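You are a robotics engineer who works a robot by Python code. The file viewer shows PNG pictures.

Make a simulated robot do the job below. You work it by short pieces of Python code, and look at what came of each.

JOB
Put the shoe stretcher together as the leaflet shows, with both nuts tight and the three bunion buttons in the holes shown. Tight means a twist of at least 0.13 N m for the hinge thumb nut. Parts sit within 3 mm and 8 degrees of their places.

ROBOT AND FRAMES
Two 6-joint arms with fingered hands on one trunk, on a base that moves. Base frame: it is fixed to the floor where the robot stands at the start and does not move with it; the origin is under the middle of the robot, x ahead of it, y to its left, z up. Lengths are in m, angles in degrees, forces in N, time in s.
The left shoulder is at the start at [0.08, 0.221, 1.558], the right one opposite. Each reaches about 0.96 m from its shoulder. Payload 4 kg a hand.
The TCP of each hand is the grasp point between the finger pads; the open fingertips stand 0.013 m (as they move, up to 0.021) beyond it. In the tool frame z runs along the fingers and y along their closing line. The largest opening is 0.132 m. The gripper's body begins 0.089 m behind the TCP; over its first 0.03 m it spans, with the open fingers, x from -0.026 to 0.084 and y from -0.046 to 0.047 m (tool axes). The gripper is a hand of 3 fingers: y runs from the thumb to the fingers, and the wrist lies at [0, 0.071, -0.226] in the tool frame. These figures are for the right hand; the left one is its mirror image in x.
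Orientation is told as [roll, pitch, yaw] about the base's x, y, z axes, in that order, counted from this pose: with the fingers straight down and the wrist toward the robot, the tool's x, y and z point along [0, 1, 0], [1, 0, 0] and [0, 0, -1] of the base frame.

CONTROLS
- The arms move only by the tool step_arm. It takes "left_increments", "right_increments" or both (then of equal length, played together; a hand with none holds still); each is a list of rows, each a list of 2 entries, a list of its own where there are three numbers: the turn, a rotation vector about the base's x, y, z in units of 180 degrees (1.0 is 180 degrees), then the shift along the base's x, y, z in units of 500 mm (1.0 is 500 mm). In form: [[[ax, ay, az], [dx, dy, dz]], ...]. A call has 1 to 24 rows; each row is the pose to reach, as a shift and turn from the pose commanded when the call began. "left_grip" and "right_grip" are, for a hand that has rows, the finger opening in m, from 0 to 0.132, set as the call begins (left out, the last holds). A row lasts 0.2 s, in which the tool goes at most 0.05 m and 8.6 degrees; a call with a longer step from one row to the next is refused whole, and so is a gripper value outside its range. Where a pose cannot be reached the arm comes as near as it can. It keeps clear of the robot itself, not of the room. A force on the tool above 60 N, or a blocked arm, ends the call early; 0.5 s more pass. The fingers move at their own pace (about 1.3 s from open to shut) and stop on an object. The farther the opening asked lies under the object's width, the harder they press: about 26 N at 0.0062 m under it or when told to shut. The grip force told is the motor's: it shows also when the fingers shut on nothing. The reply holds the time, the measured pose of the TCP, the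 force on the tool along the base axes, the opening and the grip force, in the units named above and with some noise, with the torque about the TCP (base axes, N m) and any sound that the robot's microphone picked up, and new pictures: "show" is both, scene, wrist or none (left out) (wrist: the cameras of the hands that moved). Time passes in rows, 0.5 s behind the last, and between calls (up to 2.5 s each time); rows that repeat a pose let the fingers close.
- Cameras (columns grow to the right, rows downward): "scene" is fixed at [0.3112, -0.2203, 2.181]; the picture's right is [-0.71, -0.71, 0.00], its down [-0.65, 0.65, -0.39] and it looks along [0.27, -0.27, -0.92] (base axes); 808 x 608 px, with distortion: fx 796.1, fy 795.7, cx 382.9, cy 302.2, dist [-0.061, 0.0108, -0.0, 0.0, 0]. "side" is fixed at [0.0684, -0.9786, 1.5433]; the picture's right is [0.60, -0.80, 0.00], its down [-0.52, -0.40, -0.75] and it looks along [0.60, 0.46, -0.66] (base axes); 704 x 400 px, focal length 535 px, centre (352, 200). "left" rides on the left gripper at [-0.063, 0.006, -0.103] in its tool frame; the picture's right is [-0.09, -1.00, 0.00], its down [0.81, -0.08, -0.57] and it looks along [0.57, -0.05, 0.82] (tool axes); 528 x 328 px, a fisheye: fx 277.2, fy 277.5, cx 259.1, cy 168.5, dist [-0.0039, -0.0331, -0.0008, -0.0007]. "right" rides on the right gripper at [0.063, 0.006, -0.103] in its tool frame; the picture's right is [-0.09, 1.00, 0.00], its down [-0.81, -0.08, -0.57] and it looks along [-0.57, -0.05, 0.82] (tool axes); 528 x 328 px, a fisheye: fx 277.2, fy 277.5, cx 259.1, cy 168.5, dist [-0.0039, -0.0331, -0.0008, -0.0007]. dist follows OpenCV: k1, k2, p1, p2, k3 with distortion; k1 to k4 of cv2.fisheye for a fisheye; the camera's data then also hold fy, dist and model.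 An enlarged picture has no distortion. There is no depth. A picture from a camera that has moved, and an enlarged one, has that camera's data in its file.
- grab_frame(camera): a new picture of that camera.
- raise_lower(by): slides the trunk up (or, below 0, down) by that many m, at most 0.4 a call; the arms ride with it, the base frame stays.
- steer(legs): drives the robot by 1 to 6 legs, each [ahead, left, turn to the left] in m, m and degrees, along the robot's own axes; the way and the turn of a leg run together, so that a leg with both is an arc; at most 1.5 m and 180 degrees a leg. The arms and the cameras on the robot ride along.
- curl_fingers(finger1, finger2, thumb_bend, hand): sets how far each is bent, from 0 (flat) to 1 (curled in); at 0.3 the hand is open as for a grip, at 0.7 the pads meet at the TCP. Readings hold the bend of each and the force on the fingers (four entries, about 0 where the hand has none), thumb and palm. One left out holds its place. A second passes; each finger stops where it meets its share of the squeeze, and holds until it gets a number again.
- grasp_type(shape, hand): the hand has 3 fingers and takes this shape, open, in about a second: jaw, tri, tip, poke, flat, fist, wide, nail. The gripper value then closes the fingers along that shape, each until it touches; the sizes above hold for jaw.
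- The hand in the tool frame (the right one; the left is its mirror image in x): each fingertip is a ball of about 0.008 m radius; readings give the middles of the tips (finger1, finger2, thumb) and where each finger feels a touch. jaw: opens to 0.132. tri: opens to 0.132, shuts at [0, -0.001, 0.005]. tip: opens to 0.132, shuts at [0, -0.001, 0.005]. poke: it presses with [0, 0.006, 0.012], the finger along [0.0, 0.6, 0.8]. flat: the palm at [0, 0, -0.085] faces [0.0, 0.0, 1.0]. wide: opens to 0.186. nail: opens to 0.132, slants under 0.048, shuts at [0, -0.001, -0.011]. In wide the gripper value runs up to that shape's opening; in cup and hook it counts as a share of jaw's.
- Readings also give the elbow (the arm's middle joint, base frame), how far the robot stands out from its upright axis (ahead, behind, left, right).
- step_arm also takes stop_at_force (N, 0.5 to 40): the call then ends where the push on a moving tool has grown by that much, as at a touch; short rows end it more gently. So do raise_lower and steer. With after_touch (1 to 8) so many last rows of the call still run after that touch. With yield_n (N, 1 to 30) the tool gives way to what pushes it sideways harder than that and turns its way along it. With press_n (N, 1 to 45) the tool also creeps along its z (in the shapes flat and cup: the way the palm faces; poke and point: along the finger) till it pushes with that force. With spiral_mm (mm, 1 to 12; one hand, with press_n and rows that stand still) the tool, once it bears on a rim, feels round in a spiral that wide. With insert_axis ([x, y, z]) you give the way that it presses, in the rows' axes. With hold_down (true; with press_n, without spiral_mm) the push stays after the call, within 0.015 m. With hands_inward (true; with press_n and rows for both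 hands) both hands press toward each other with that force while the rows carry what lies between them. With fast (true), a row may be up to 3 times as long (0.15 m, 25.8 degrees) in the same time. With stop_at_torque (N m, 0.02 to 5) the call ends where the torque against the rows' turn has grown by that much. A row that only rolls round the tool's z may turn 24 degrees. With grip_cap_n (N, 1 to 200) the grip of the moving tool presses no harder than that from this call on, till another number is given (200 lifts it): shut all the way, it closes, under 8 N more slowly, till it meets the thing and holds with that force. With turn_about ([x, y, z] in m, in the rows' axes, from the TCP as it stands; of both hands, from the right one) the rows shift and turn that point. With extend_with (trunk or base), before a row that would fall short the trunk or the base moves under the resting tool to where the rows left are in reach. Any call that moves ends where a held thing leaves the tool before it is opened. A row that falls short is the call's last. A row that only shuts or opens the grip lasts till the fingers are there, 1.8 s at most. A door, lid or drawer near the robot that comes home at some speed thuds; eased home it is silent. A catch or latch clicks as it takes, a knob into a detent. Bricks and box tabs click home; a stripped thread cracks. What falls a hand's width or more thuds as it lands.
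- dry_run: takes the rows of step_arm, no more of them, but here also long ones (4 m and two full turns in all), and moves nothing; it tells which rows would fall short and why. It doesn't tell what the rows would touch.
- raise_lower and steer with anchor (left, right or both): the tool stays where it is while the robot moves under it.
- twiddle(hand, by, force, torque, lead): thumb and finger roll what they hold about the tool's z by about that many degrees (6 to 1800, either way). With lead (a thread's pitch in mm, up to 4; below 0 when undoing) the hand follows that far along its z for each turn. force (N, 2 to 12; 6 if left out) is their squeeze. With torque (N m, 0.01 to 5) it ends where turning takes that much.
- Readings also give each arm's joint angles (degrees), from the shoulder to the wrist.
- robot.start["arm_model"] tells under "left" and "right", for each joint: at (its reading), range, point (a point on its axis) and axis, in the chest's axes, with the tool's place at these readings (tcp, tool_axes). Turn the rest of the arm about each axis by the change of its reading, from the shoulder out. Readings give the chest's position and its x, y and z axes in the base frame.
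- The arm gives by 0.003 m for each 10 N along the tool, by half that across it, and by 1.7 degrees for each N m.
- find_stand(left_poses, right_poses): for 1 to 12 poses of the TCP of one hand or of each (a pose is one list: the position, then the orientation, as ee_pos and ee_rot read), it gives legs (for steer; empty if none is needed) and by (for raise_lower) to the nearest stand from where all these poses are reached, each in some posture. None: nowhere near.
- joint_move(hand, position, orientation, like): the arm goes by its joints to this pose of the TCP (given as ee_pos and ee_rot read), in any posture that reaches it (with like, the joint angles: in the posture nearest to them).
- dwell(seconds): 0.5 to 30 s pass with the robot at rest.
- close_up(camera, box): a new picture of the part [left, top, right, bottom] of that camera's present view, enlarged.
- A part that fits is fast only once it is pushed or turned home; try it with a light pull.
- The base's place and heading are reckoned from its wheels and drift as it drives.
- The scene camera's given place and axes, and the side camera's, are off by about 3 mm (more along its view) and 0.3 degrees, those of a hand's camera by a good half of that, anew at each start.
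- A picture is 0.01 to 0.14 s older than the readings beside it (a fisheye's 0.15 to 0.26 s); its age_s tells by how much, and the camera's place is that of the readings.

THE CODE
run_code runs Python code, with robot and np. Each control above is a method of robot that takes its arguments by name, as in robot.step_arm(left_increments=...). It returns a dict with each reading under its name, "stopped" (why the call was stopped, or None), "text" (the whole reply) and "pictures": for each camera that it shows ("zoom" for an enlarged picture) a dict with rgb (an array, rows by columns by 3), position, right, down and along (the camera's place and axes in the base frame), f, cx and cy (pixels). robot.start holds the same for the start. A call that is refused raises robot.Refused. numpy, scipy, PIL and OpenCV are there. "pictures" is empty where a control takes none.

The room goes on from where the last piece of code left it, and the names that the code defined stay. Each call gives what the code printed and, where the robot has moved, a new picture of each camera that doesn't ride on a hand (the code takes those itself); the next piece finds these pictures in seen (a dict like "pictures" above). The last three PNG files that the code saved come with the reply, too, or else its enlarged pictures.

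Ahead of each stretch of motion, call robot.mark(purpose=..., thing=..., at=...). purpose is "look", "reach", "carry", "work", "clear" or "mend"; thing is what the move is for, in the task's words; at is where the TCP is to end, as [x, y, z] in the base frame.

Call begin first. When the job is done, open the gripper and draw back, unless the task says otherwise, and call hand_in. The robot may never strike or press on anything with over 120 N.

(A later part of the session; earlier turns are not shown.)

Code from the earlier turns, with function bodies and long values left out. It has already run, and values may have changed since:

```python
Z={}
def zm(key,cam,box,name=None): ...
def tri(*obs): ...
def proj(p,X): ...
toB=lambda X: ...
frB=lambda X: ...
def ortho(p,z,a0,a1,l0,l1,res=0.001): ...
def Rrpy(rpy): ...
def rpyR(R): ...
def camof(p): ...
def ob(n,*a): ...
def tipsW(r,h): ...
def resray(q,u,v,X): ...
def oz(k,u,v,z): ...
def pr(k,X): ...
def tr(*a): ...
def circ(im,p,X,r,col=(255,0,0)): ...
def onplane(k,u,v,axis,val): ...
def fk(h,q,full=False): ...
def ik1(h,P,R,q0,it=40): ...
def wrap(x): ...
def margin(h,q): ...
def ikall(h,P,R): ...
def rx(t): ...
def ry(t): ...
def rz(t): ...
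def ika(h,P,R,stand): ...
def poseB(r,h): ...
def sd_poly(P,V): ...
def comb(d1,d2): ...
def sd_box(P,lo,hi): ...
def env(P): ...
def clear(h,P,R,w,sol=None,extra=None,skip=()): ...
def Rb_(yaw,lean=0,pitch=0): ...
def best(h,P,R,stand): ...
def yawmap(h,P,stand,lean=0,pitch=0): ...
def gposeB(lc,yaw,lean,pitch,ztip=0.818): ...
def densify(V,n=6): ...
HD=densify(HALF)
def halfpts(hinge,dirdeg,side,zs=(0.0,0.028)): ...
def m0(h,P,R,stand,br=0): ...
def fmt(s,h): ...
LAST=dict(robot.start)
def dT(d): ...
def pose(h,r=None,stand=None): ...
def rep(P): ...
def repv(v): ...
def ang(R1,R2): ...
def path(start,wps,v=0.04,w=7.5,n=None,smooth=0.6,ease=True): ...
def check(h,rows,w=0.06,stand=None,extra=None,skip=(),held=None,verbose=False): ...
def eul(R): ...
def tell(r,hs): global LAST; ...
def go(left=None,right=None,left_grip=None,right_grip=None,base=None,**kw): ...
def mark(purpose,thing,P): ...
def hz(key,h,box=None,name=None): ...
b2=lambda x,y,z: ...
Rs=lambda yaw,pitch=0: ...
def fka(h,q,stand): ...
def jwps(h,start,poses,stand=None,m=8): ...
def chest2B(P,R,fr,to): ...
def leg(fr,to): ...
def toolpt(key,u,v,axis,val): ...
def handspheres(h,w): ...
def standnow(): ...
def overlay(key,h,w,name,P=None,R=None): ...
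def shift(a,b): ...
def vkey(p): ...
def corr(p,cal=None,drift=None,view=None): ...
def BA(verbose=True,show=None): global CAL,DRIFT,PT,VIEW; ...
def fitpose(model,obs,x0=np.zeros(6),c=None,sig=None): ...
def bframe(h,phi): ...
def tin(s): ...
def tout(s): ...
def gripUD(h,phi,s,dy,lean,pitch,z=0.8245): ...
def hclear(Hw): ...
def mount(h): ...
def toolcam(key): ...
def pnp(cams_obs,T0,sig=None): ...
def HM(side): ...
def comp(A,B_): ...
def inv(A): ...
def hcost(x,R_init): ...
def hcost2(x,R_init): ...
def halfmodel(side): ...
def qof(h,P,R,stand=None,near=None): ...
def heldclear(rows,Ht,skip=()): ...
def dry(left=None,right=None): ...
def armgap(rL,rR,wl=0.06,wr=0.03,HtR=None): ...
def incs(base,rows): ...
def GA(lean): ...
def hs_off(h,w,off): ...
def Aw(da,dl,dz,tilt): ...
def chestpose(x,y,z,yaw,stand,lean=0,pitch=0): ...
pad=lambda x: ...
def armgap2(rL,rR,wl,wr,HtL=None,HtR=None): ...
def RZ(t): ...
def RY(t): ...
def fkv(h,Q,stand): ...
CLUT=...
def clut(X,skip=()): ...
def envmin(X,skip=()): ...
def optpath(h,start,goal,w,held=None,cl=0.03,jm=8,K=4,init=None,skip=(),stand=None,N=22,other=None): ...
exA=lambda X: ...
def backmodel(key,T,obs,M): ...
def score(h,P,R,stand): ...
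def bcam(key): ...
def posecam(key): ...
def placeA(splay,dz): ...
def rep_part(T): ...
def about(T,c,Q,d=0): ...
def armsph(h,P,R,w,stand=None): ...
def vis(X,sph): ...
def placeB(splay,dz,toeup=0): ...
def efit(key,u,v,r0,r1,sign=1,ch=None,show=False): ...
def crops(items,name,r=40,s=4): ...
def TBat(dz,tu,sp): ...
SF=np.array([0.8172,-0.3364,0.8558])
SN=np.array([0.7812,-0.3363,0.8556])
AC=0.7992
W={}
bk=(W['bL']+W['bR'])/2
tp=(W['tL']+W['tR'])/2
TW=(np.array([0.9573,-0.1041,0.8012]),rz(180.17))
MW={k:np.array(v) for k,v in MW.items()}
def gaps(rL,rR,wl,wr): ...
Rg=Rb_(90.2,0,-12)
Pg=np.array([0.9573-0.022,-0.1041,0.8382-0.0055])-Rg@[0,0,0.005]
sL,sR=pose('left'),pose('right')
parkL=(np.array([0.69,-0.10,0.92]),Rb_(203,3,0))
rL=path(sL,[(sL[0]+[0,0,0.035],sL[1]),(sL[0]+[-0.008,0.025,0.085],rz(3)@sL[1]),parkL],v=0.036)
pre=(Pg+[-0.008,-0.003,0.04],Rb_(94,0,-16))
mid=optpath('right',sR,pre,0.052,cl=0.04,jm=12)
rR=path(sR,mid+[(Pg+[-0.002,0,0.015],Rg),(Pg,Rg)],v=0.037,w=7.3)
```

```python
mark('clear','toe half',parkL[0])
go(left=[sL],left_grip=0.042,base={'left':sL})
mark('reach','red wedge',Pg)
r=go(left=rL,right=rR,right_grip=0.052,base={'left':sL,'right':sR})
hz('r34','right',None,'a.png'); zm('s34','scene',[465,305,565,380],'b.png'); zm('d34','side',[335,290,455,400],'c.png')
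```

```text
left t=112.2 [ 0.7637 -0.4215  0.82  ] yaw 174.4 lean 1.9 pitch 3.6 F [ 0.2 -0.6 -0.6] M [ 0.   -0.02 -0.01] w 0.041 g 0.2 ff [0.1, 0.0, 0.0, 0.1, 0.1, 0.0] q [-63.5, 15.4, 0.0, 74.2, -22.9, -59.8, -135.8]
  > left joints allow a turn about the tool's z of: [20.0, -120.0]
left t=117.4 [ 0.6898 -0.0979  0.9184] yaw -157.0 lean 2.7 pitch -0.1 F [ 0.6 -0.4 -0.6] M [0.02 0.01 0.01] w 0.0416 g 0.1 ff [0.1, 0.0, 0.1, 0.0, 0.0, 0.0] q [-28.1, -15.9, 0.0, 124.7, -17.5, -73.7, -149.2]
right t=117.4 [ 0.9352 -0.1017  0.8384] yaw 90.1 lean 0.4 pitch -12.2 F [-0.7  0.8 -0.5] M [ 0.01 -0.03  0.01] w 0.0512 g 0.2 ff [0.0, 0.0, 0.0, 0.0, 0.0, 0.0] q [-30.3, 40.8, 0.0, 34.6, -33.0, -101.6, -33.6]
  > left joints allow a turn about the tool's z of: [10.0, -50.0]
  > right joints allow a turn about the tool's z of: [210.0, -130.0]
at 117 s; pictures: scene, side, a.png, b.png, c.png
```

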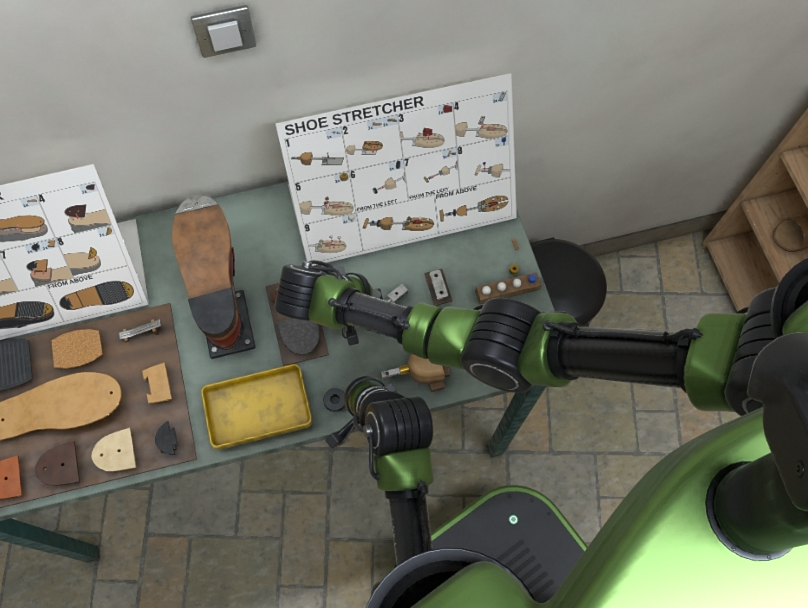

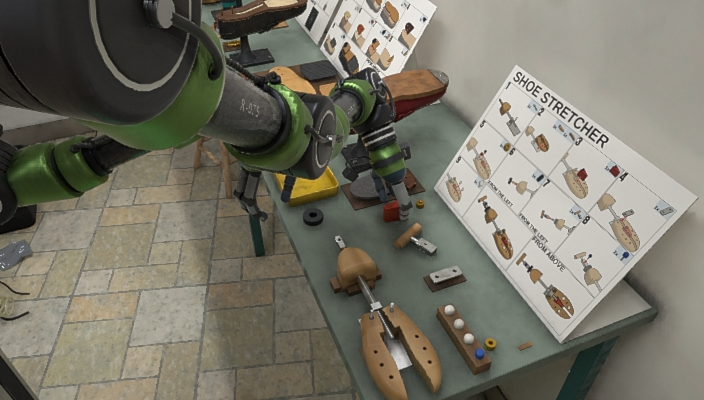

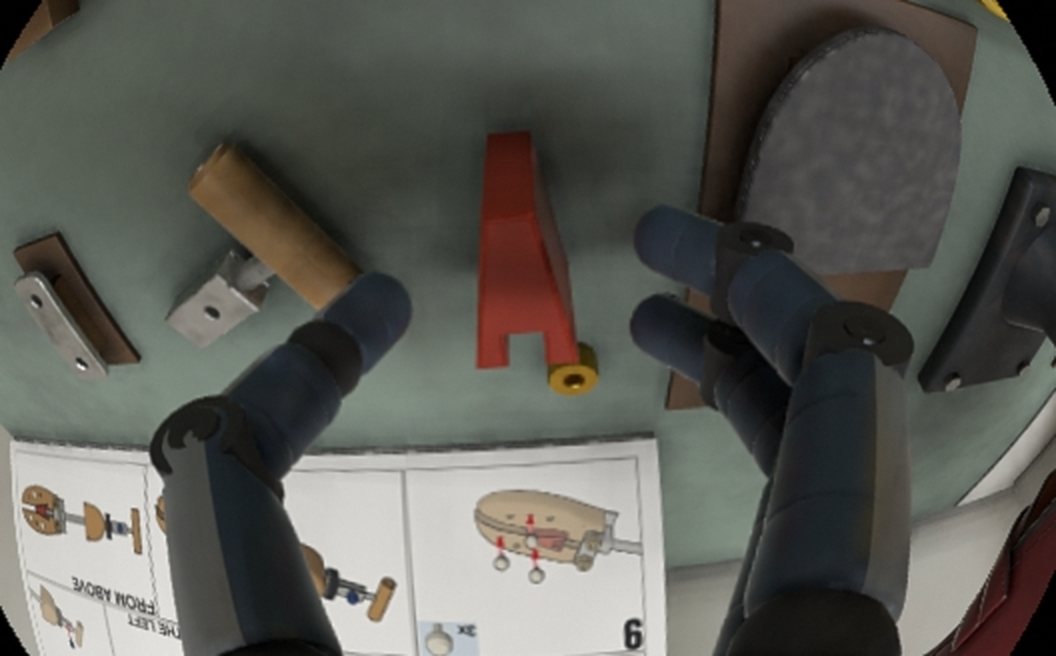

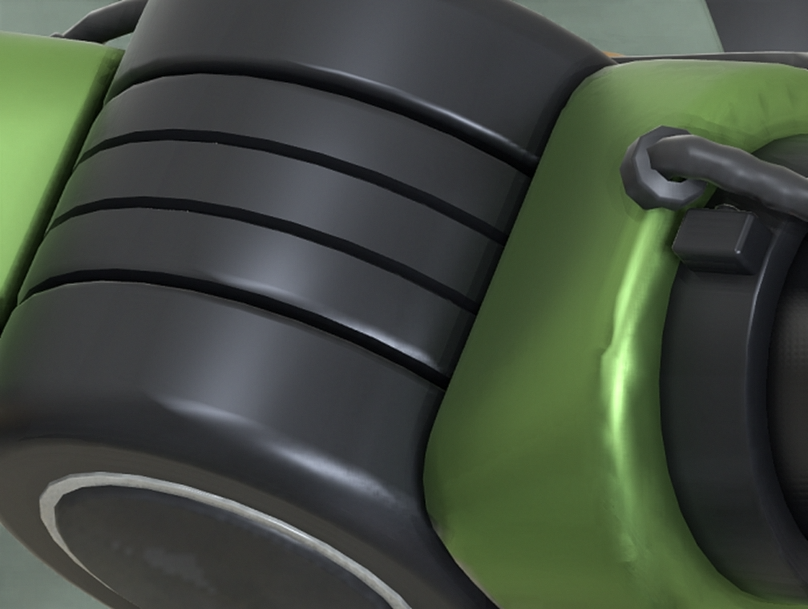

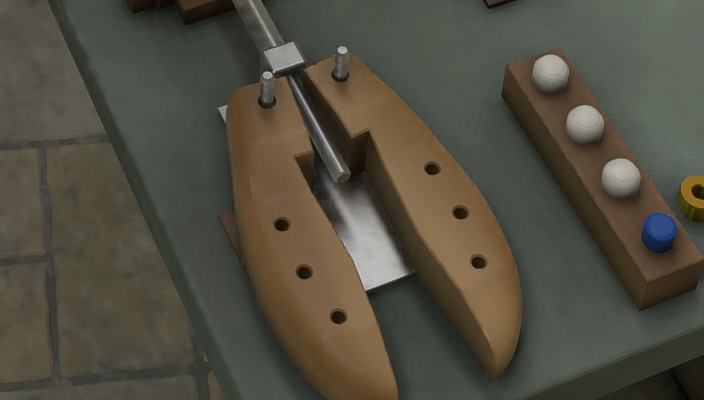

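```python
hz('r34c','right',[170,40,370,220],'a.png'); zm('d34b','side',[355,300,425,360],'b.png')
print({k:np.round(pr('r34c',TW[0]+TW[1]@v)[0]).tolist() for k,v in MW.items()}, Z['r34c']['rgb'].shape)
print({k:LAST[k] for k in LAST if 'tip' in k and 'right' in k})
```

```text
{'bR': [178.0, 403.0], 'bL': [297.0, 395.0], 'tR': [183.0, 225.0], 'tL': [244.0, 219.0], 'sR': [216.0, 401.0], 'sL': [259.0, 398.0], 'dR': [209.0, 362.0], 'dL': [255.0, 359.0], 'uR': [190.0, 121.0], 'uL': [240.0, 116.0], 'vR': [185.0, 293.0], 'vL': [286.0, 285.0]} (528, 528, 3)
{'right_fingertips': [[0.0126, 0.0339, 0.0066], [-0.012, 0.0331, 0.005], [0.0001, -0.0351, 0.0032]]}
at 117 s; pictures: a.png, b.png
```

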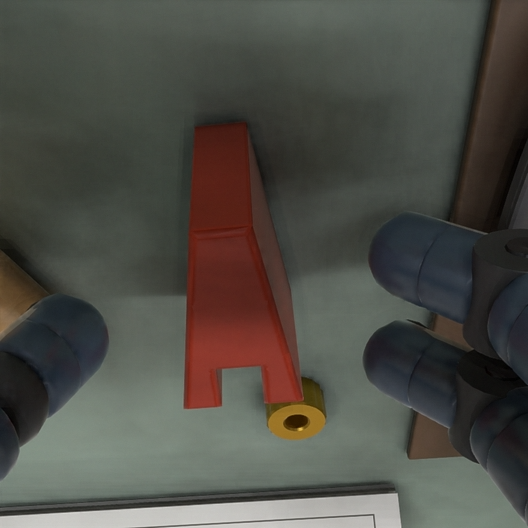

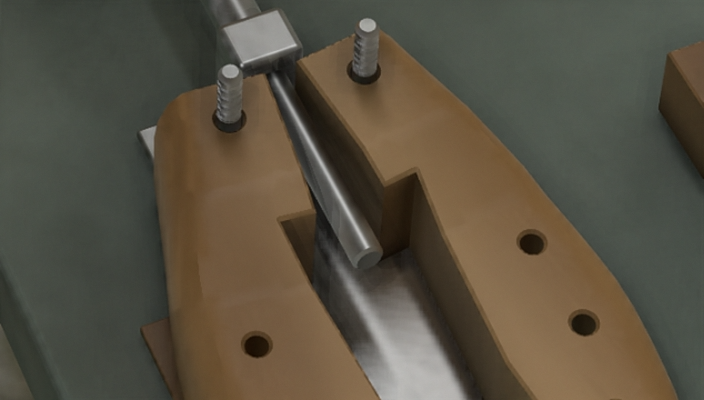

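```python
ct=toolcam('r34c')
ow={'bR':(184,408),'bL':(303,401),'tR':(191,233),'tL':(251,226),'sR':(222,406),'sL':(265,403),'dR':(217,368),'dL':(262,365),'uR':(196,126),'uL':(246,123)}
Tt=pnp([(ct,MW[k],*v) for k,v in ow.items()],comp(inv(pose('right')),TW),sig=[.005]*3+[.01]*3)
print('top mid in tool',Tt[0]+Tt[1]@[0.022,0,0.037], 'hand pose from wedge',comp(TW,inv(Tt))[0],eul(comp(TW,inv(Tt))[1]),'planned',Pg)
print('rod end',oz('d34b',369,259,0.8257),onplane('d34b',369,259,0,AC),'nitA',oz('d34b',417,168,0.8341),'ntA',oz('d34b',385,181,0.8345),'nitB',oz('d34b',277,219,0.8341))
print('studs',oz('d34b',367,24,0.8558),oz('d34b',231,71,0.8556))
```

```text
pnp rms 0.10 mm, sd [0.2 0.2 0.2] [0.2 0.2 0.1]
top mid in tool [0.0007 0.0006 0.0002] hand pose from wedge [ 0.9359 -0.1048  0.8386] yaw 90.1 lean 0.3 pitch -12.1 planned [ 0.9343 -0.1041  0.8376]
rod end [ 0.7991 -0.378   0.8257] [ 0.7992 -0.3779  0.8255] nitA [ 0.8178 -0.3643  0.8341] ntA [ 0.809  -0.3651  0.8345] nitB [ 0.781  -0.3649  0.8341]
studs [ 0.8169 -0.3361  0.8558] [ 0.7812 -0.3363  0.8556]
at 117 s; pictures: none, as the robot has not moved
```

```python
s_=pose('right'); g_=(s_[0]+[-0.0005,0,-0.0018],s_[1])
r=go(right=[g_]*4,right_grip=0.0,grip_cap_n=10)
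print(LAST['right_fingertips'])
hz('r35c','right',[170,40,370,220],'a.png')
```

```text
right t=118.7 [ 0.934  -0.1024  0.8366] yaw 90.1 lean 0.4 pitch -12.2 F [-0.1 -0.1  1.6] M [0.   0.   0.02] w 0.0141 g 0.9 ff [0.8, 1.2, 0.0, 0.1, 2.0, 0.0] q [-30.4, 40.8, 0.0, 34.3, -33.0, -101.3, -33.3]
  > right joints allow a turn about the tool's z of: [210.0, -130.0]
[[0.0119, 0.0152, 0.0067], [-0.0121, 0.0195, 0.0063], [0.0003, -0.0171, 0.0049]]
at 119 s; pictures: scene, side, a.png
```

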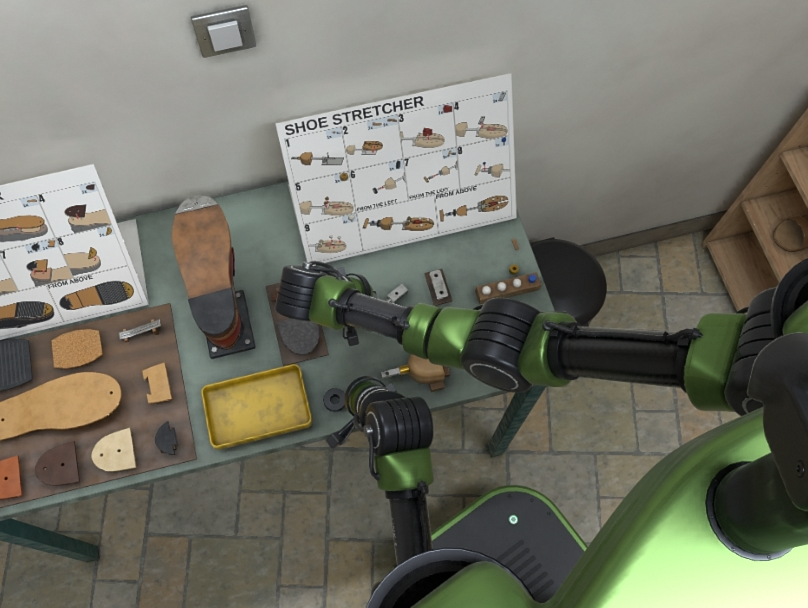

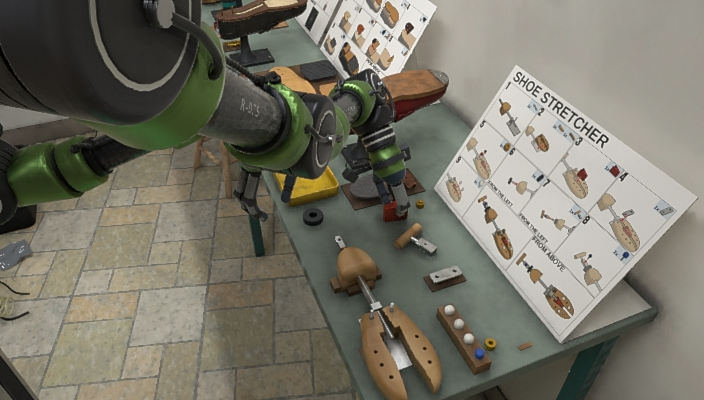

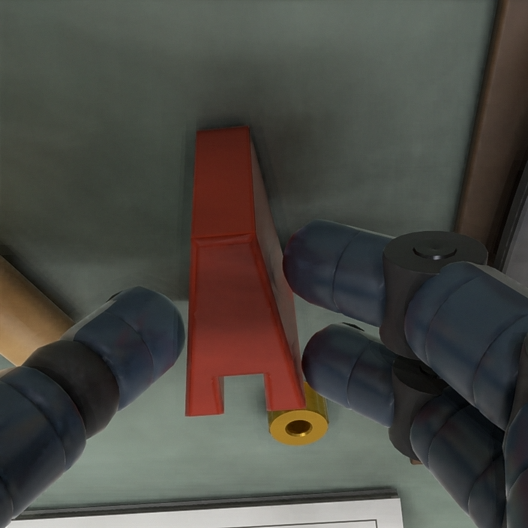

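```python
g=robot.grab_frame(camera='right'); print({k:g[k] for k in g if k.startswith('right_') and ('force' in k or 'width' in k or 'tips' in k)})
hz('r36c','right',[170,40,370,220],'a.png')
s_=pose('right')
TW_r=(Tt[0]-s_[1].T@[-0.0005,0,-0.0018],Tt[1])
def placeW(z,l=-0.3682,a=None): return comp((np.array([AC if a is None else a,l,z]),rz(-90)),inv(TW_r))
Hw=np.array([TW_r[0]+TW_r[1]@v for v in MW.values()])
up=(s_[0]+[-0.008,-0.003,0.035],Rb_(93,0,-14))
hv=placeW(0.862); hv2=placeW(0.838)
mid=optpath('right',up,hv,0.018,held=np.repeat(Hw,6,0),cl=0.025,jm=11)
rR=path(s_,[(s_[0]+[0,0,0.012],s_[1]),up]+mid+[hv2],v=0.036,w=7.3)
check('right',rR,0.018,extra=clut,skip=('wedge',),verbose=True)
print([round(float(envmin(p+Hw@r_.T,('wedge',)).min()),3) for p,r_ in rR]); print(gaps([pose('left')],rR,0.042,0.018))
print(vis([AC,-0.368,0.87],armsph('right',*hv2,0.018)),vis([AC,-0.414,0.87],armsph('right',*hv2,0.018)))
dry(right=rR)
```

```text
{}
opt cost 4.4 minclear(mid) 0.011 column 0.092
0 [ 0.9308 -0.1037  0.853 ] [ -30.   38.   42.  -35. -104.  -37.] 11 (0.0316, 'handle', 28) [ 0.67 -0.29  1.17]
1 [ 0.925  -0.1065  0.873 ] [ -31.   33.   54.  -37. -107.  -45.] 8 (0.0476, 'handle', 28) [ 0.66 -0.31  1.15]
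2 [ 0.9208 -0.1109  0.8827] [ -31.   30.   61.  -38. -107.  -54.] 8 (0.0553, 'handle', 28) [ 0.65 -0.32  1.14]
3 [ 0.9164 -0.119   0.8918] [ -30.   27.   68.  -40. -106.  -62.] 9 (0.0624, 'handle', 28) [ 0.64 -0.34  1.12]
4 [ 0.9113 -0.1326  0.9016] [ -29.   23.   75.  -40. -104.  -71.] 11 (0.0713, 'handle', 28) [ 0.63 -0.35  1.11]
5 [ 0.9058 -0.1542  0.9109] [ -28.   18.   84.  -40. -102.  -80.] 13 (0.0733, 'heel', 16) [ 0.61 -0.38  1.1 ]
6 [ 0.8993 -0.1844  0.917 ] [-25.  13.  94. -39. -98. -88.] 17 (0.0629, 'heel', 16) [ 0.59 -0.41  1.08]
7 [ 0.8906 -0.2172  0.9197] [-22.   7. 101. -36. -94. -96.] 21 (0.059, 'heel', 16) [ 0.57 -0.44  1.07]
8 [ 0.8796 -0.2497  0.9211] [ -18.    2.  108.  -33.  -90. -105.] 25 (0.0547, 'heel', 16) [ 0.55 -0.46  1.07]
9 [ 0.8678 -0.2818  0.9228] [ -15.   -3.  113.  -29.  -85. -114.] 30 (0.0595, 'heel', 16) [ 0.52 -0.48  1.07]
10 [ 0.8555 -0.3137  0.9248] [ -11.   -8.  118.  -25.  -81. -123.] 29 (0.0571, 'studs', 16) [ 0.5  -0.5   1.06]
11 [ 0.8415 -0.343   0.9246] [  -6.  -13.  123.  -20.  -75. -133.] 24 (0.0544, 'studs', 16) [ 0.47 -0.51  1.07]
12 [ 0.8257 -0.3662  0.9182] [  -1.  -17.  125.  -13.  -69. -144.] 22 (0.0526, 'studs', 22) [ 0.44 -0.52  1.07]
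13 [ 0.8098 -0.3821  0.9034] [   3.  -22.  126.   -6.  -63. -154.] 18 (0.0446, 'studs', 22) [ 0.41 -0.52  1.08]
14 [ 0.8021 -0.3884  0.8853] [   6.  -24.  124.   -2.  -59. -159.] 13 (0.0318, 'half', 16) [ 0.4  -0.52  1.08]
15 [ 0.7998 -0.3901  0.8736] [   6.  -24.  122.   -1.  -56. -161.] 11 (0.0201, 'half', 16) [ 0.39 -0.52  1.08]
right 16 rows; margin 8, min elbow 42, max dq 12, clearance (0.0201, 'half', 16, 15) end q [   6.  -24.  122.   -1.  -56. -161.]
[0.018, 0.035, 0.039, 0.043, 0.049, 0.056, 0.049, 0.044, 0.04, 0.044, 0.038, 0.037, 0.027, 0.022, 0.012, 0.0]
[0.047 0.047 0.052 0.06  0.068 0.08  0.095 0.108 0.124 0.14  0.16  0.183 0.205 0.224 0.233 0.235]
{'scene': 0.01, 'side': -0.006} {'scene': -0.002, 'side': 0.013}
every row is in reach
at 119 s; pictures: scene, side, a.png
```

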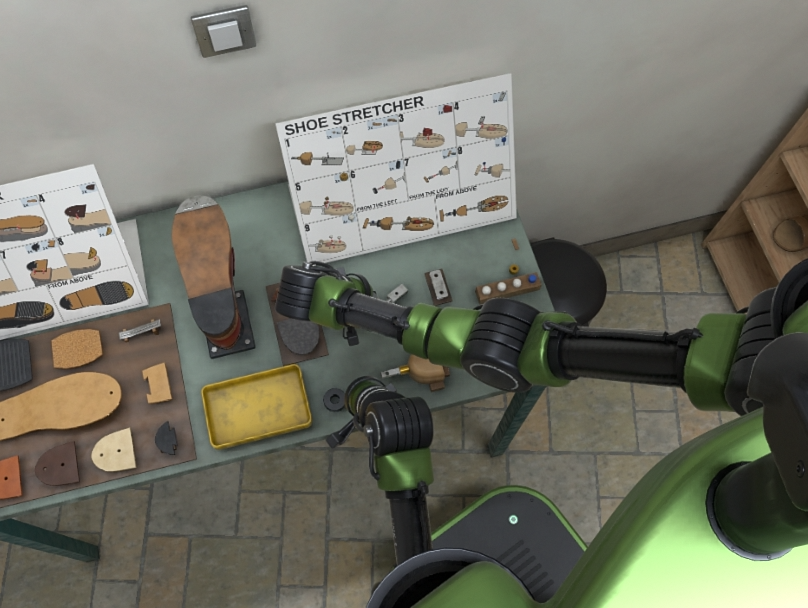

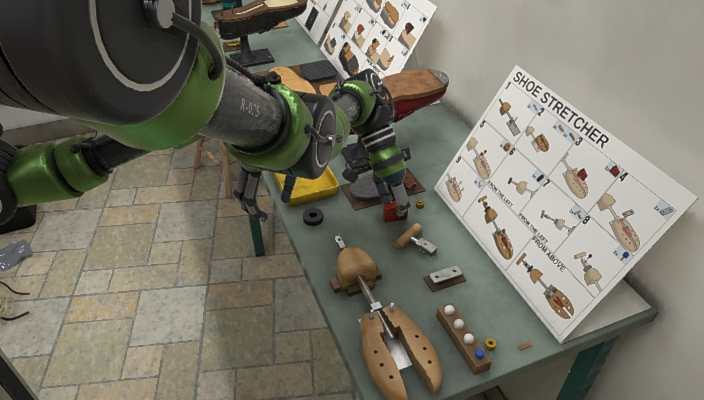

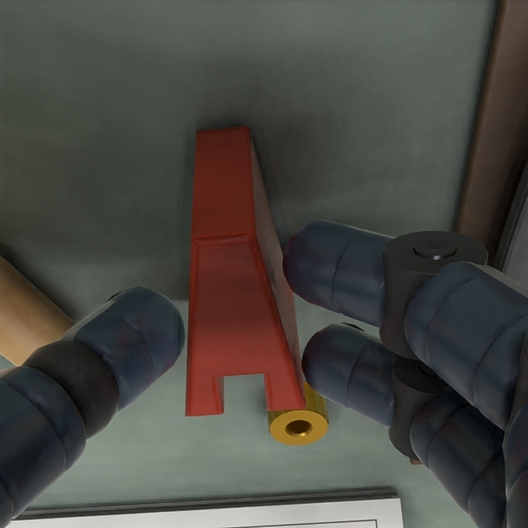

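```python
rR2=[(s_[0]+[0,0,0.0005],s_[1]),(s_[0]+[0,0,0.005],s_[1])]+rR[:-1]+[placeW(0.8395)]
mark('carry','red wedge',placeW(0.811)[0])
r=go(right=rR2,base={'right':s_})
print(LAST['right_fingertips'])
hz('r37c','right',[170,20,370,220],'a.png'); zm('s37','scene',[475,310,555,370],'b.png'); zm('d37','side',[345,295,435,385],'c.png')
```

```text
right t=122.9 [ 0.7987 -0.3913  0.8748] yaw 179.7 lean -12.3 pitch -0.2 F [ 0.6 -0.4 -0.3] M [ 0.04  0.03 -0.01] w 0.0152 g 9.5 ff [4.5, 5.0, 0.0, 0.0, 9.7, 0.0] q [6.1, -24.7, 0.0, 122.8, -0.7, -56.4, -160.3]
  > right joints allow a turn about the tool's z of: [90.0, 0.0]
[[0.0122, 0.0134, 0.0055], [-0.0121, 0.0178, 0.006], [0.0002, -0.0165, 0.0038]]
at 123 s; pictures: scene, side, a.png, b.png, c.png
```

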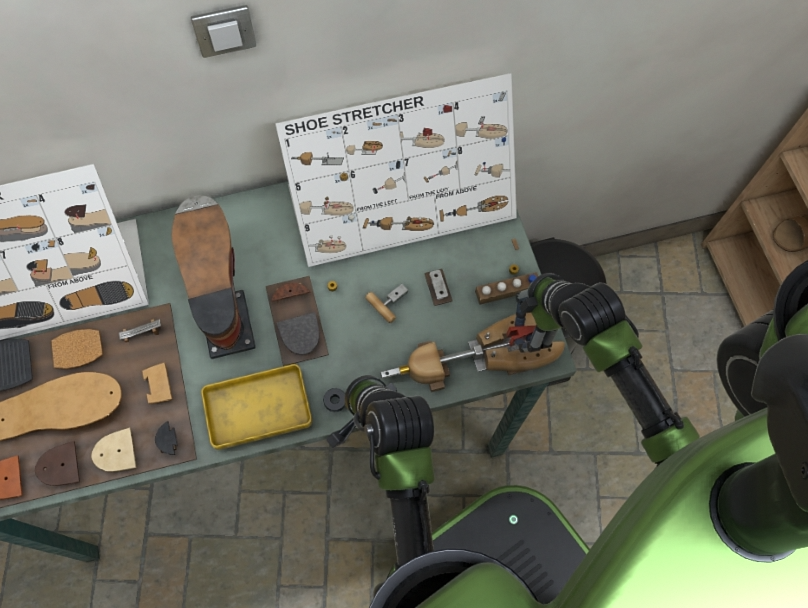

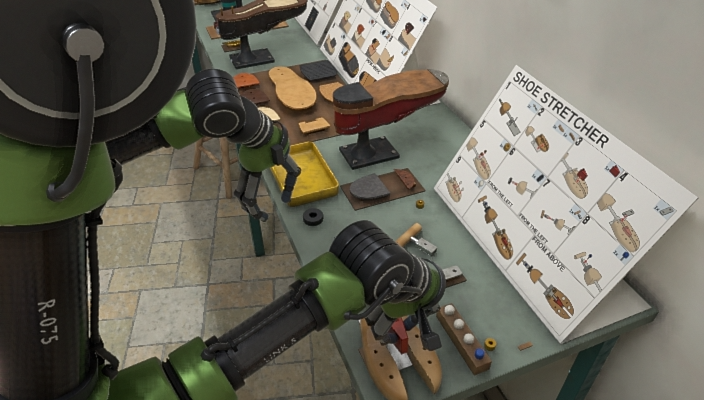

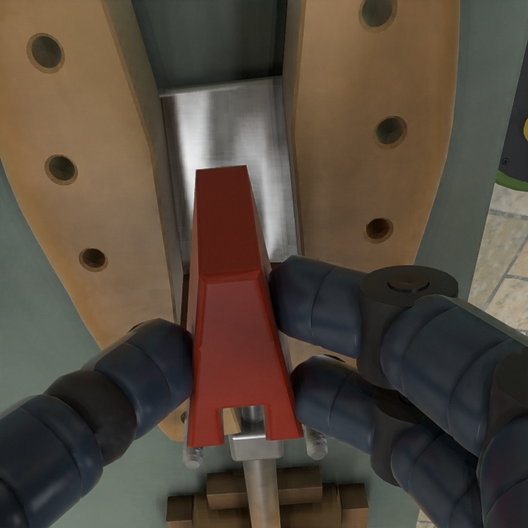

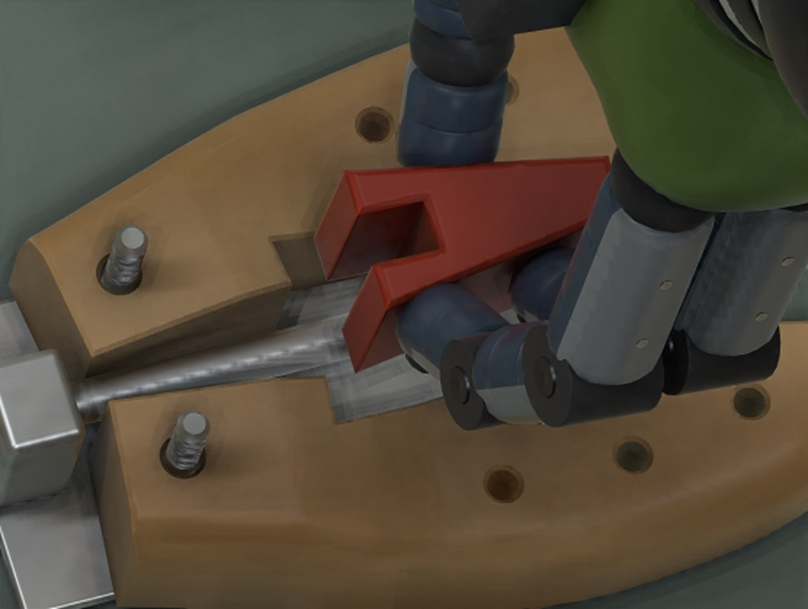

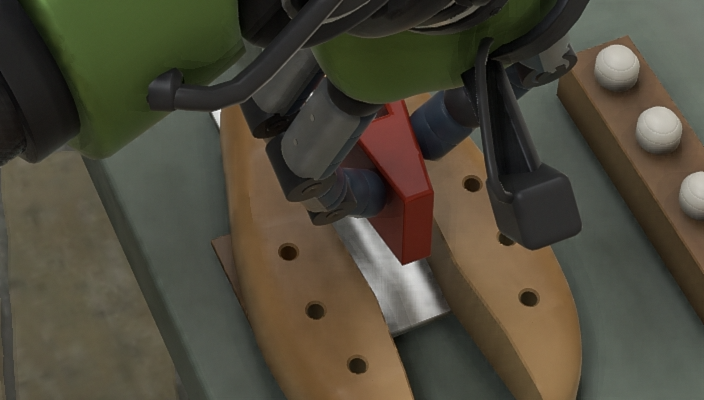

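```python
cs,cd=bcam('s37'),bcam('d37')
obs=[(cs,MW['bR'],345,171),(cs,MW['bL'],387,311),(cs,MW['sR'],359,215),(cs,MW['sL'],371,265),(cs,MW['dR'],430,195),(cs,MW['dL'],445,250),(cs,MW['tR'],609,157),(cs,MW['vR'],315,236),(cs,MW['vL'],357,373),
(cd,MW['tR'],432,190),(cd,MW['tL'],406,199),(cd,MW['uR'],430,257),(cd,MW['uL'],402,265)]
T=pnp(obs,comp(pose('right'),TW_r),sig=[.02]*3+[.2]*3); rep_part(T)
print('studs',oz('s37',131,240,0.8558),oz('s37',194,424,0.8556),'nitA',oz('s37',269,236,0.8341),'nitB',oz('s37',335,424,0.8341),'ntB',oz('s37',327,376,0.8345))
rep_part(comp(pose('right'),TW_r))
```

```text
pnp rms 0.35 mm, sd [0.1 0.1 0.1] [0.2 0.1 0.1]
bottom [ 0.8009 -0.3716  0.8397] top [ 0.7996 -0.3709  0.8754] tilt a,l [-2.09  1.14] dir -91.7
studs [ 0.8167 -0.3359  0.8558] [ 0.781  -0.3362  0.8556] nitA [ 0.8183 -0.3651  0.8341] nitB [ 0.7811 -0.3654  0.8341] ntB [ 0.79   -0.3668  0.8345]
bottom [ 0.798  -0.3693  0.8393] top [ 0.7981 -0.3694  0.875 ] tilt a,l [ 0.24 -0.2 ] dir -90.2
at 123 s; pictures: none, as the robot has not moved
```

```python
for c_,X,u,v in obs: print(np.round(resray(c_,u,v,T[0]+T[1]@X)*1000,1),end=' ')
ct=toolcam('r37c')
ow={'bR':(187,448),'bL':(304,437),'tR':(199,280),'tL':(263,274),'sR':(223,445),'sL':(267,441),'dR':(218,409),'dL':(263,404),'uR':(195,170),'uL':(247,165)}
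Tt=pnp([(ct,MW[k],*v) for k,v in ow.items()],TW_r,sig=[.005]*3+[.1]*3)
H={}
H['A1']=tr('s37',373,124,'d37',471,184)[0]; H['B1']=tr('s37',503,484,'d37',288,251)[0]; H['B2']=tr('s37',633,454,'d37',315,310)[0]; H['B3']=tr('s37',751,401,'d37',357,364)[0]
H['A2']=oz('d34',460,212,0.8306); H['A3']=oz('d37',528,297,0.830); print(H)
oh={'A1':(93,259),'A2':(61,169),'A3':(45,51),'B1':(379,229),'B2':(390,131),'B3':(378,11)}
Ti=pnp([(ct,H[k],*v) for k,v in oh.items()]+[(ct,SF,192,458),(ct,SN,317,451)],inv(pose('right')),sig=[.02]*3+[.004]*3)
Ph=inv(Ti); print(Ph[0],eul(Ph[1]),pose('right')[0]); rep_part(comp(Ph,Tt))
```

```text
[-0.1 -0.1] [-0.5 -0.1] [-0.1 -0. ] [-0.1 -0.6] [0.8 0.7] [-0.2  0.7] [-0.2  0.2] [ 0.2 -0.5] [-0.2 -0.3] [ 0.2 -0.2] [0.5 0.6] [-0.7  0. ] [-0.  -0.1] pnp rms 0.16 mm, sd [0.2 0.2 0.2] [0.2 0.2 0.1]
{'A1': array([ 0.8351, -0.391 ,  0.8304]), 'B1': array([ 0.7637, -0.3917,  0.8308]), 'B2': array([ 0.763 , -0.416 ,  0.8307]), 'B3': array([ 0.7673, -0.4397,  0.8309]), 'A2': array([ 0.8359, -0.4151,  0.8306]), 'A3': array([ 0.8319, -0.4384,  0.83  ])}
pnp rms 0.25 mm, sd [2.5 3.  2.6] [0.2 0.2 0.1]
[ 0.8004 -0.3931  0.8754] yaw 179.7 lean -13.0 pitch -0.3 [ 0.7987 -0.3913  0.8748]
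bottom [ 0.801  -0.3719  0.8414] top [ 0.7996 -0.3716  0.877 ] tilt a,l [-2.28  0.43] dir -91.7
at 123 s; pictures: none, as the robot has not moved
```

```python
Tm=(np.array([0.801,-0.3717,0.8404]),rz(-91.7)); 
from scipy.spatial.transform import Rotation as Rot
Tm=(Tm[0],ry(-2.2)@rx(-0.8)@rz(-91.7)); rep_part(Tm)
s_=pose('right'); TW_r=comp(inv(s_),Tm)
zs=[0.8395,0.8375,0.833,0.828,0.823,0.818,0.8137]
rows=[placeW(z,-0.3679,0.7990) for z in zs]
print(rows[-1][0],eul(rows[-1][1])); check('right',rows,0.016)
r=go(right=rows,stop_at_force=3,base={'right':s_})
zm('s38','scene',[475,310,555,370],'b.png'); zm('d38','side',[345,295,435,385],'c.png'); hz('r38c','right',[170,20,370,220],'a.png')
print((HD*1000).round(1).tolist())
```

```text
bottom [ 0.801  -0.3717  0.8404] top [ 0.7996 -0.3712  0.8761] tilt a,l [-2.2  0.8] dir -91.7
[ 0.7986 -0.388   0.8478] yaw -178.6 lean -13.1 pitch 2.4
right 7 rows; margin 9, min elbow 117, max dq 1, clearance (0.0333, 'table', 16, 6) end q [   7.  -22.  117.    3.  -55. -163.]
right t=124.8 [ 0.7995 -0.3883  0.8486] yaw -178.6 lean -12.6 pitch 2.4 F [-0.3 -0.1 -0.5] M [ 0.05  0.03 -0.02] w 0.0151 g 9.9 ff [4.7, 4.8, 0.0, 0.0, 9.7, 0.0] q [7.2, -23.1, 0.0, 117.5, 2.5, -54.9, -163.6]
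  > right joints allow a turn about the tool's z of: [100.0, 0.0]
[[-10.0, -12.5], [-3.5, -12.5], [3.0, -12.5], [9.5, -12.5], [16.0, -12.5], [22.5, -12.5], [29.0, -12.5], [29.0, -10.9], [29.0, -9.3], [29.0, -7.8], [29.0, -6.2], [29.0, -4.6], [29.0, -3.0], [37.3, -4.6], [45.7, -6.2], [54.0, -7.8], [62.3, -9.3], [70.7, -10.9], [79.0, -12.5], [88.8, -12.5], [98.7, -12.5], [108.5, -12.5], [118.3, -12.5], [128.2, -12.5], [138.0, -12.5], [137.3, -10.6], [136.7, -8.7], [136.0, -6.8], [135.3, -4.8], [134.7, -2.9], [134.0, -1.0], [132.2, 1.0], [130.3, 3.0], [128.5, 5.0], [126.7, 7.0], [124.8, 9.0], [123.0, 11.0], [119.8, 12.5], [116.7, 14.0], [113.5, 15.5], [110.3, 17.0], [107.2, 18.5], [104.0, 20.0], [100.0, 20.9], [96.0, 21.8], [92.0, 22.8], [88.0, 23.7], [84.0, 24.6], [80.0, 25.5], [76.2, 25.8], [72.3, 26.0], [68.5, 26.2], [64.7, 26.5], [60.8, 26.8], [57.0, 27.0], [53.0, 26.5], [49.0, 26.0], [45.0, 25.5], [41.0, 25.0], [37.0, 24.5], [33.0, 24.0], [30.3, 23.2], [27.7, 22.5], [25.0, 21.8], [22.3, 21.0], [19.7, 20.2], [17.0, 19.5], [12.5, 18.5], [8.0, 17.5], [3.5, 16.5], [-1.0, 15.5], [-5.5, 14.5], [-10.0, 13.5], [-10.0, 9.2], [-10.0, 4.8], [-10.0, 0.5], [-10.0, -3.8], [-10.0, -8.2]]
at 125 s; pictures: scene, side, b.png, c.png, a.png
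```

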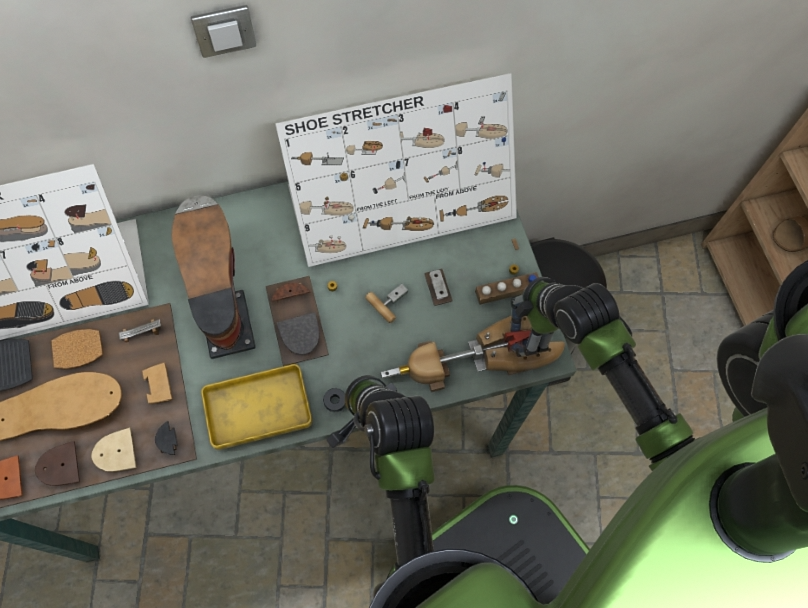

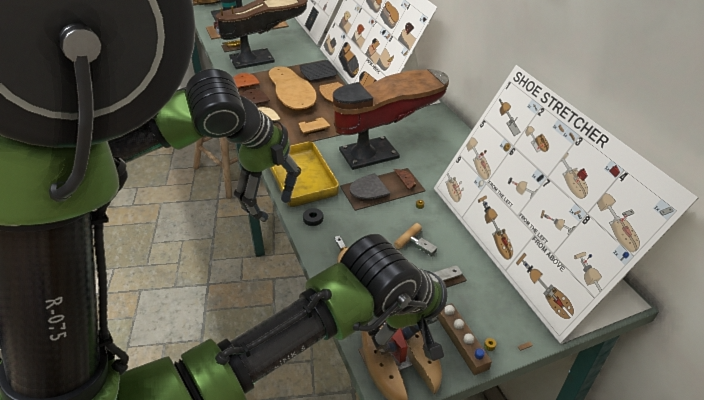

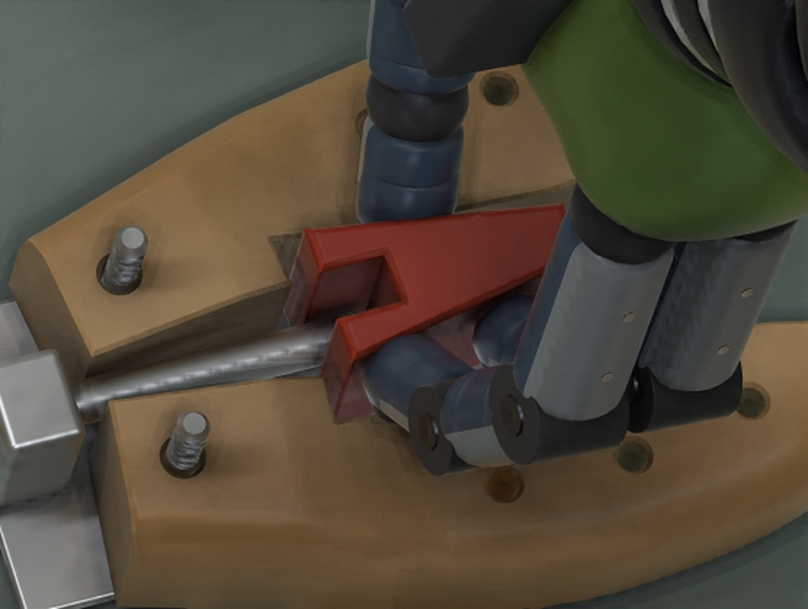

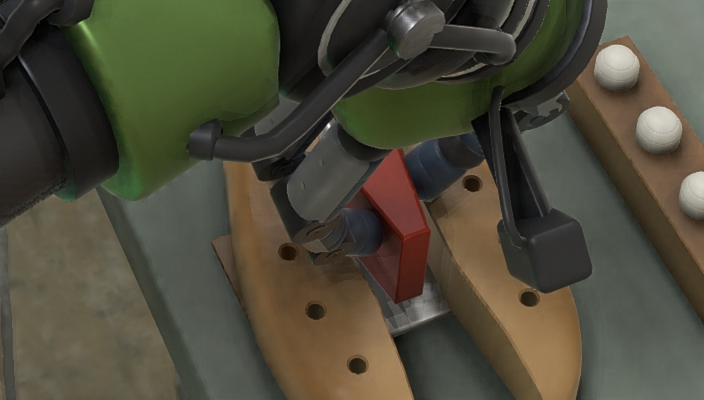

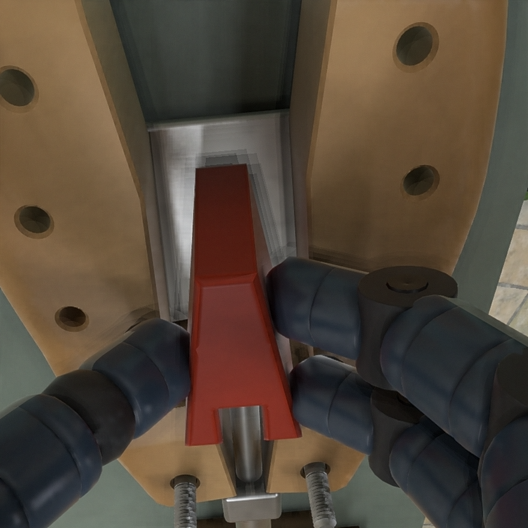

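```python
cs,cd=bcam('s38'),bcam('d38')
obs=[(cs,MW['bR'],306,228),(cs,MW['bL'],351,364),(cs,MW['sR'],321,270),(cs,MW['sL'],336,319),(cs,MW['dR'],389,252),(cs,MW['dL'],406,303),(cs,MW['tR'],566,203),
(cd,MW['tR'],429,229),(cd,MW['tL'],403,238),(cd,MW['uR'],422,294),(cd,MW['uL'],396,304)]
T=pnp(obs,comp(pose('right'),TW_r),sig=[.02]*3+[.2]*3); rep_part(T)
P_,R_=pose('right'); print([ (P_+R_@np.array(t)).round(4) for t in LAST['right_fingertips']])
```

```text
pnp rms 0.24 mm, sd [0.2 0.2 0.1] [0.3 0.2 0.1]
bottom [ 0.7994 -0.3701  0.8123] top [ 0.8    -0.3685  0.8479] tilt a,l [0.92 2.66] dir -89.8
[array([ 0.786 , -0.3993,  0.841 ]), array([ 0.7822, -0.3763,  0.8469]), array([ 0.8158, -0.3872,  0.8442])]
at 125 s; pictures: none, as the robot has not moved
```

```python
s_=pose('right')
r=go(right=[s_],right_grip=0.027,base={'right':s_})
zm('s39','scene',[475,310,555,370],'b.png'); zm('d39','side',[345,295,435,385],'c.png'); hz('r39c','right',[170,20,370,220],'a.png')
```

```text
right t=126.0 [ 0.7994 -0.3883  0.8488] yaw -178.6 lean -12.6 pitch 2.4 F [ 0.2  1.3 -0.9] M [ 0.03  0.02 -0.01] w 0.0254 g 0.0 ff [0.0, 0.0, 0.1, 0.0, 0.1, 0.0] q [7.2, -23.1, 0.0, 117.6, 2.4, -54.9, -163.6]
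  > right joints allow a turn about the tool's z of: [100.0, 0.0]
at 126 s; pictures: scene, side, b.png, c.png, a.png
```

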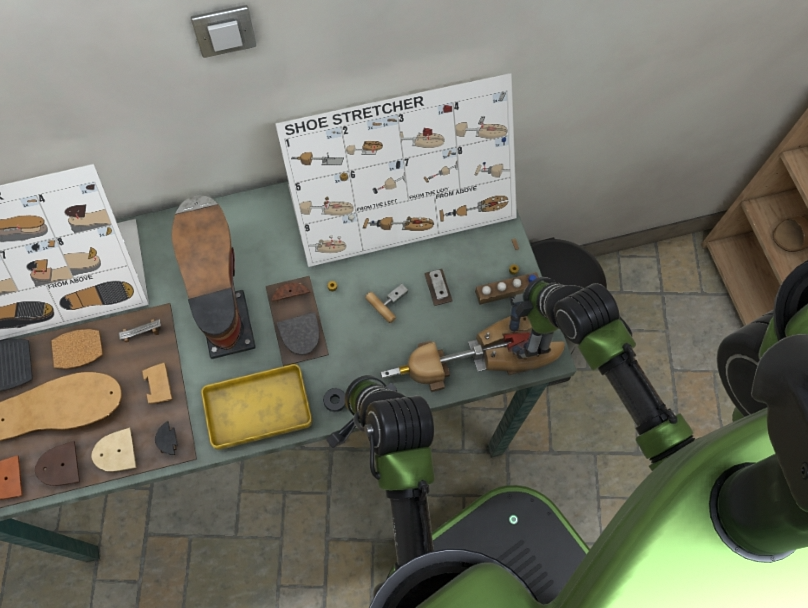

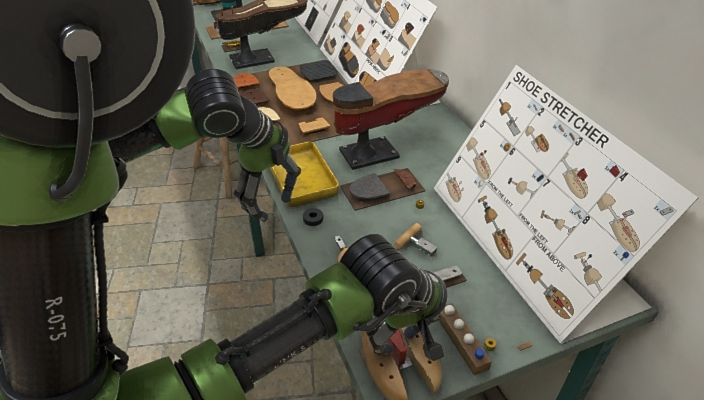

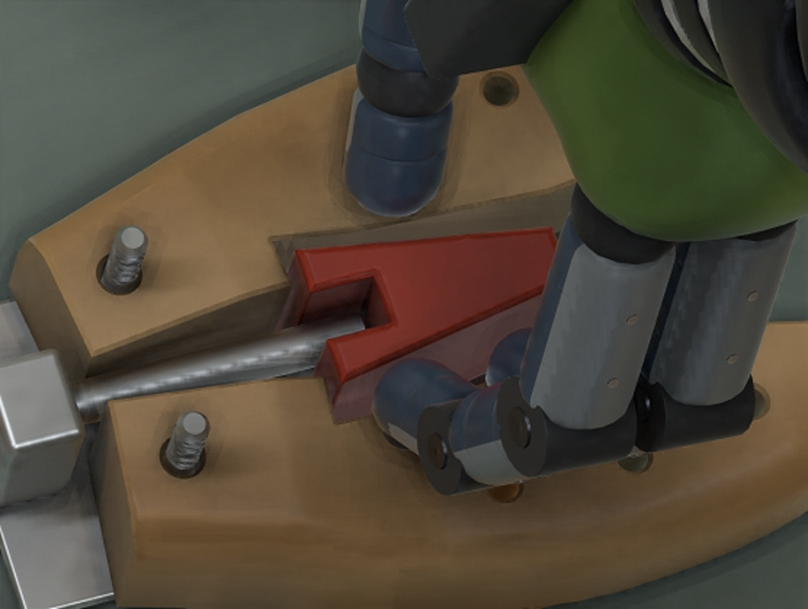

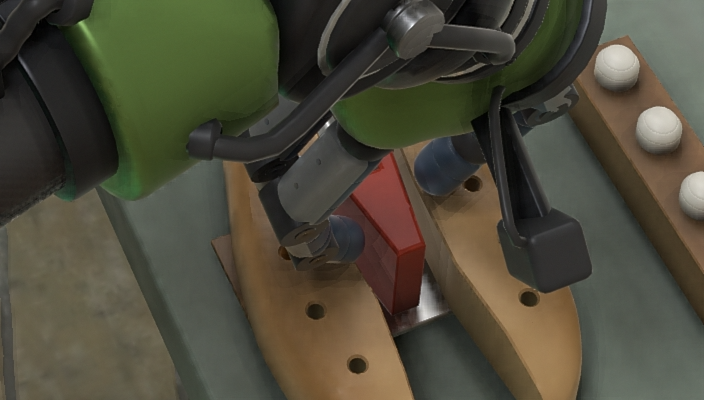

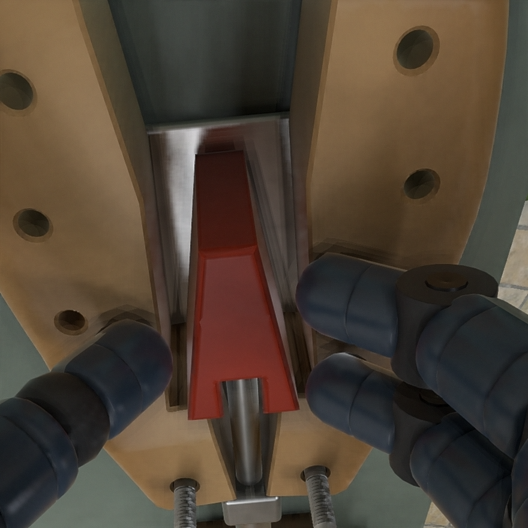

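```python
print(tr('s39',554,227,'d39',424,244),oz('s39',297,250,0.839),oz('s39',340,383,0.839))
AC=0.7989
sL,sR=pose('left'),pose('right')
Sq=(np.array([AC+0.0003,-0.3955,0.8215]),Rb_(180,-4,0))
hi=(np.array([AC,-0.392,0.860]),Rb_(180.5,-9,1))
rR=[(sR[0]+[0,0,0.006],sR[1])]+path((sR[0]+[0,0,0.006],sR[1]),[hi],n=4,ease=False)+path(hi,[Sq],n=6)
Lk=(np.array([0.9488,-0.2853,0.8207]),Rb_(180,0,0))
preL=(Lk[0]+[-0.004,0.003,0.04],Rb_(181,0,-2))
mid=optpath('left',sL,preL,0.076,cl=0.035,jm=15)
rL=path(sL,mid+[(Lk[0]+[0,0,0.015],Lk[1]),Lk],v=0.038)
check('left',rL,0.076,extra=clut,skip=('link',)); check('right',rR,0.125,extra=clut,skip=('half','rod'))
print(len(rL),len(rR),gaps(rL,rR,0.076,0.125)); print(np.array([p for p,_ in rL]).round(3)); print(np.array([p for p,_ in rR]).round(3))
dry(rL,rR)
```

```text
(array([ 0.8044, -0.4132,  0.8418]), [0.03, 0.03]) [ 0.8128 -0.368   0.839 ] [ 0.7868 -0.3675  0.839 ]
opt cost 6.0 minclear(mid) 0.035 column 0.145
left 22 rows; margin 22, min elbow 46, max dq 9, clearance (0.0082, 'table', 16, 21) end q [ -42.   33.   46.  -20.  -43. -149.]
right 11 rows; margin 9, min elbow 113, max dq 2, clearance (0.0082, 'table', 16, 10) end q [  -0.  -22.  113.  -13.  -53. -153.]
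22 11 [0.24  0.235 0.227 0.221 0.217 0.206 0.193 0.18  0.168 0.162 0.16  0.159 0.159 0.156 0.149 0.134 0.117 0.096 0.087 0.087 0.085 0.082]
[[ 0.699 -0.101  0.915]
 [ 0.712 -0.104  0.911]
 [ 0.726 -0.107  0.909]
 [ 0.741 -0.108  0.908]
 [ 0.756 -0.11   0.909]
 [ 0.772 -0.111  0.909]
 [ 0.792 -0.115  0.909]
 [ 0.818 -0.124  0.908]
 [ 0.843 -0.136  0.905]
 [ 0.859 -0.144  0.903]
 [ 0.87  -0.15   0.903]
 [ 0.881 -0.154  0.903]
 [ 0.891 -0.16   0.902]
 [ 0.9   -0.167  0.898]
 [ 0.909 -0.179  0.892]
 [ 0.916 -0.195  0.887]
 [ 0.923 -0.216  0.881]
 [ 0.931 -0.24   0.875]
 [ 0.938 -0.262  0.867]
 [ 0.944 -0.278  0.854]
 [ 0.948 -0.284  0.834]
 [ 0.949 -0.285  0.821]]
[[ 0.799 -0.388  0.855]
 [ 0.799 -0.389  0.856]
 [ 0.799 -0.39   0.857]
 [ 0.799 -0.391  0.859]
 [ 0.799 -0.392  0.86 ]
 [ 0.799 -0.392  0.855]
 [ 0.799 -0.393  0.847]
 [ 0.799 -0.394  0.839]
 [ 0.799 -0.395  0.831]
 [ 0.799 -0.395  0.825]
 [ 0.799 -0.396  0.822]]
every row is in reach
at 126 s; pictures: scene, side
```

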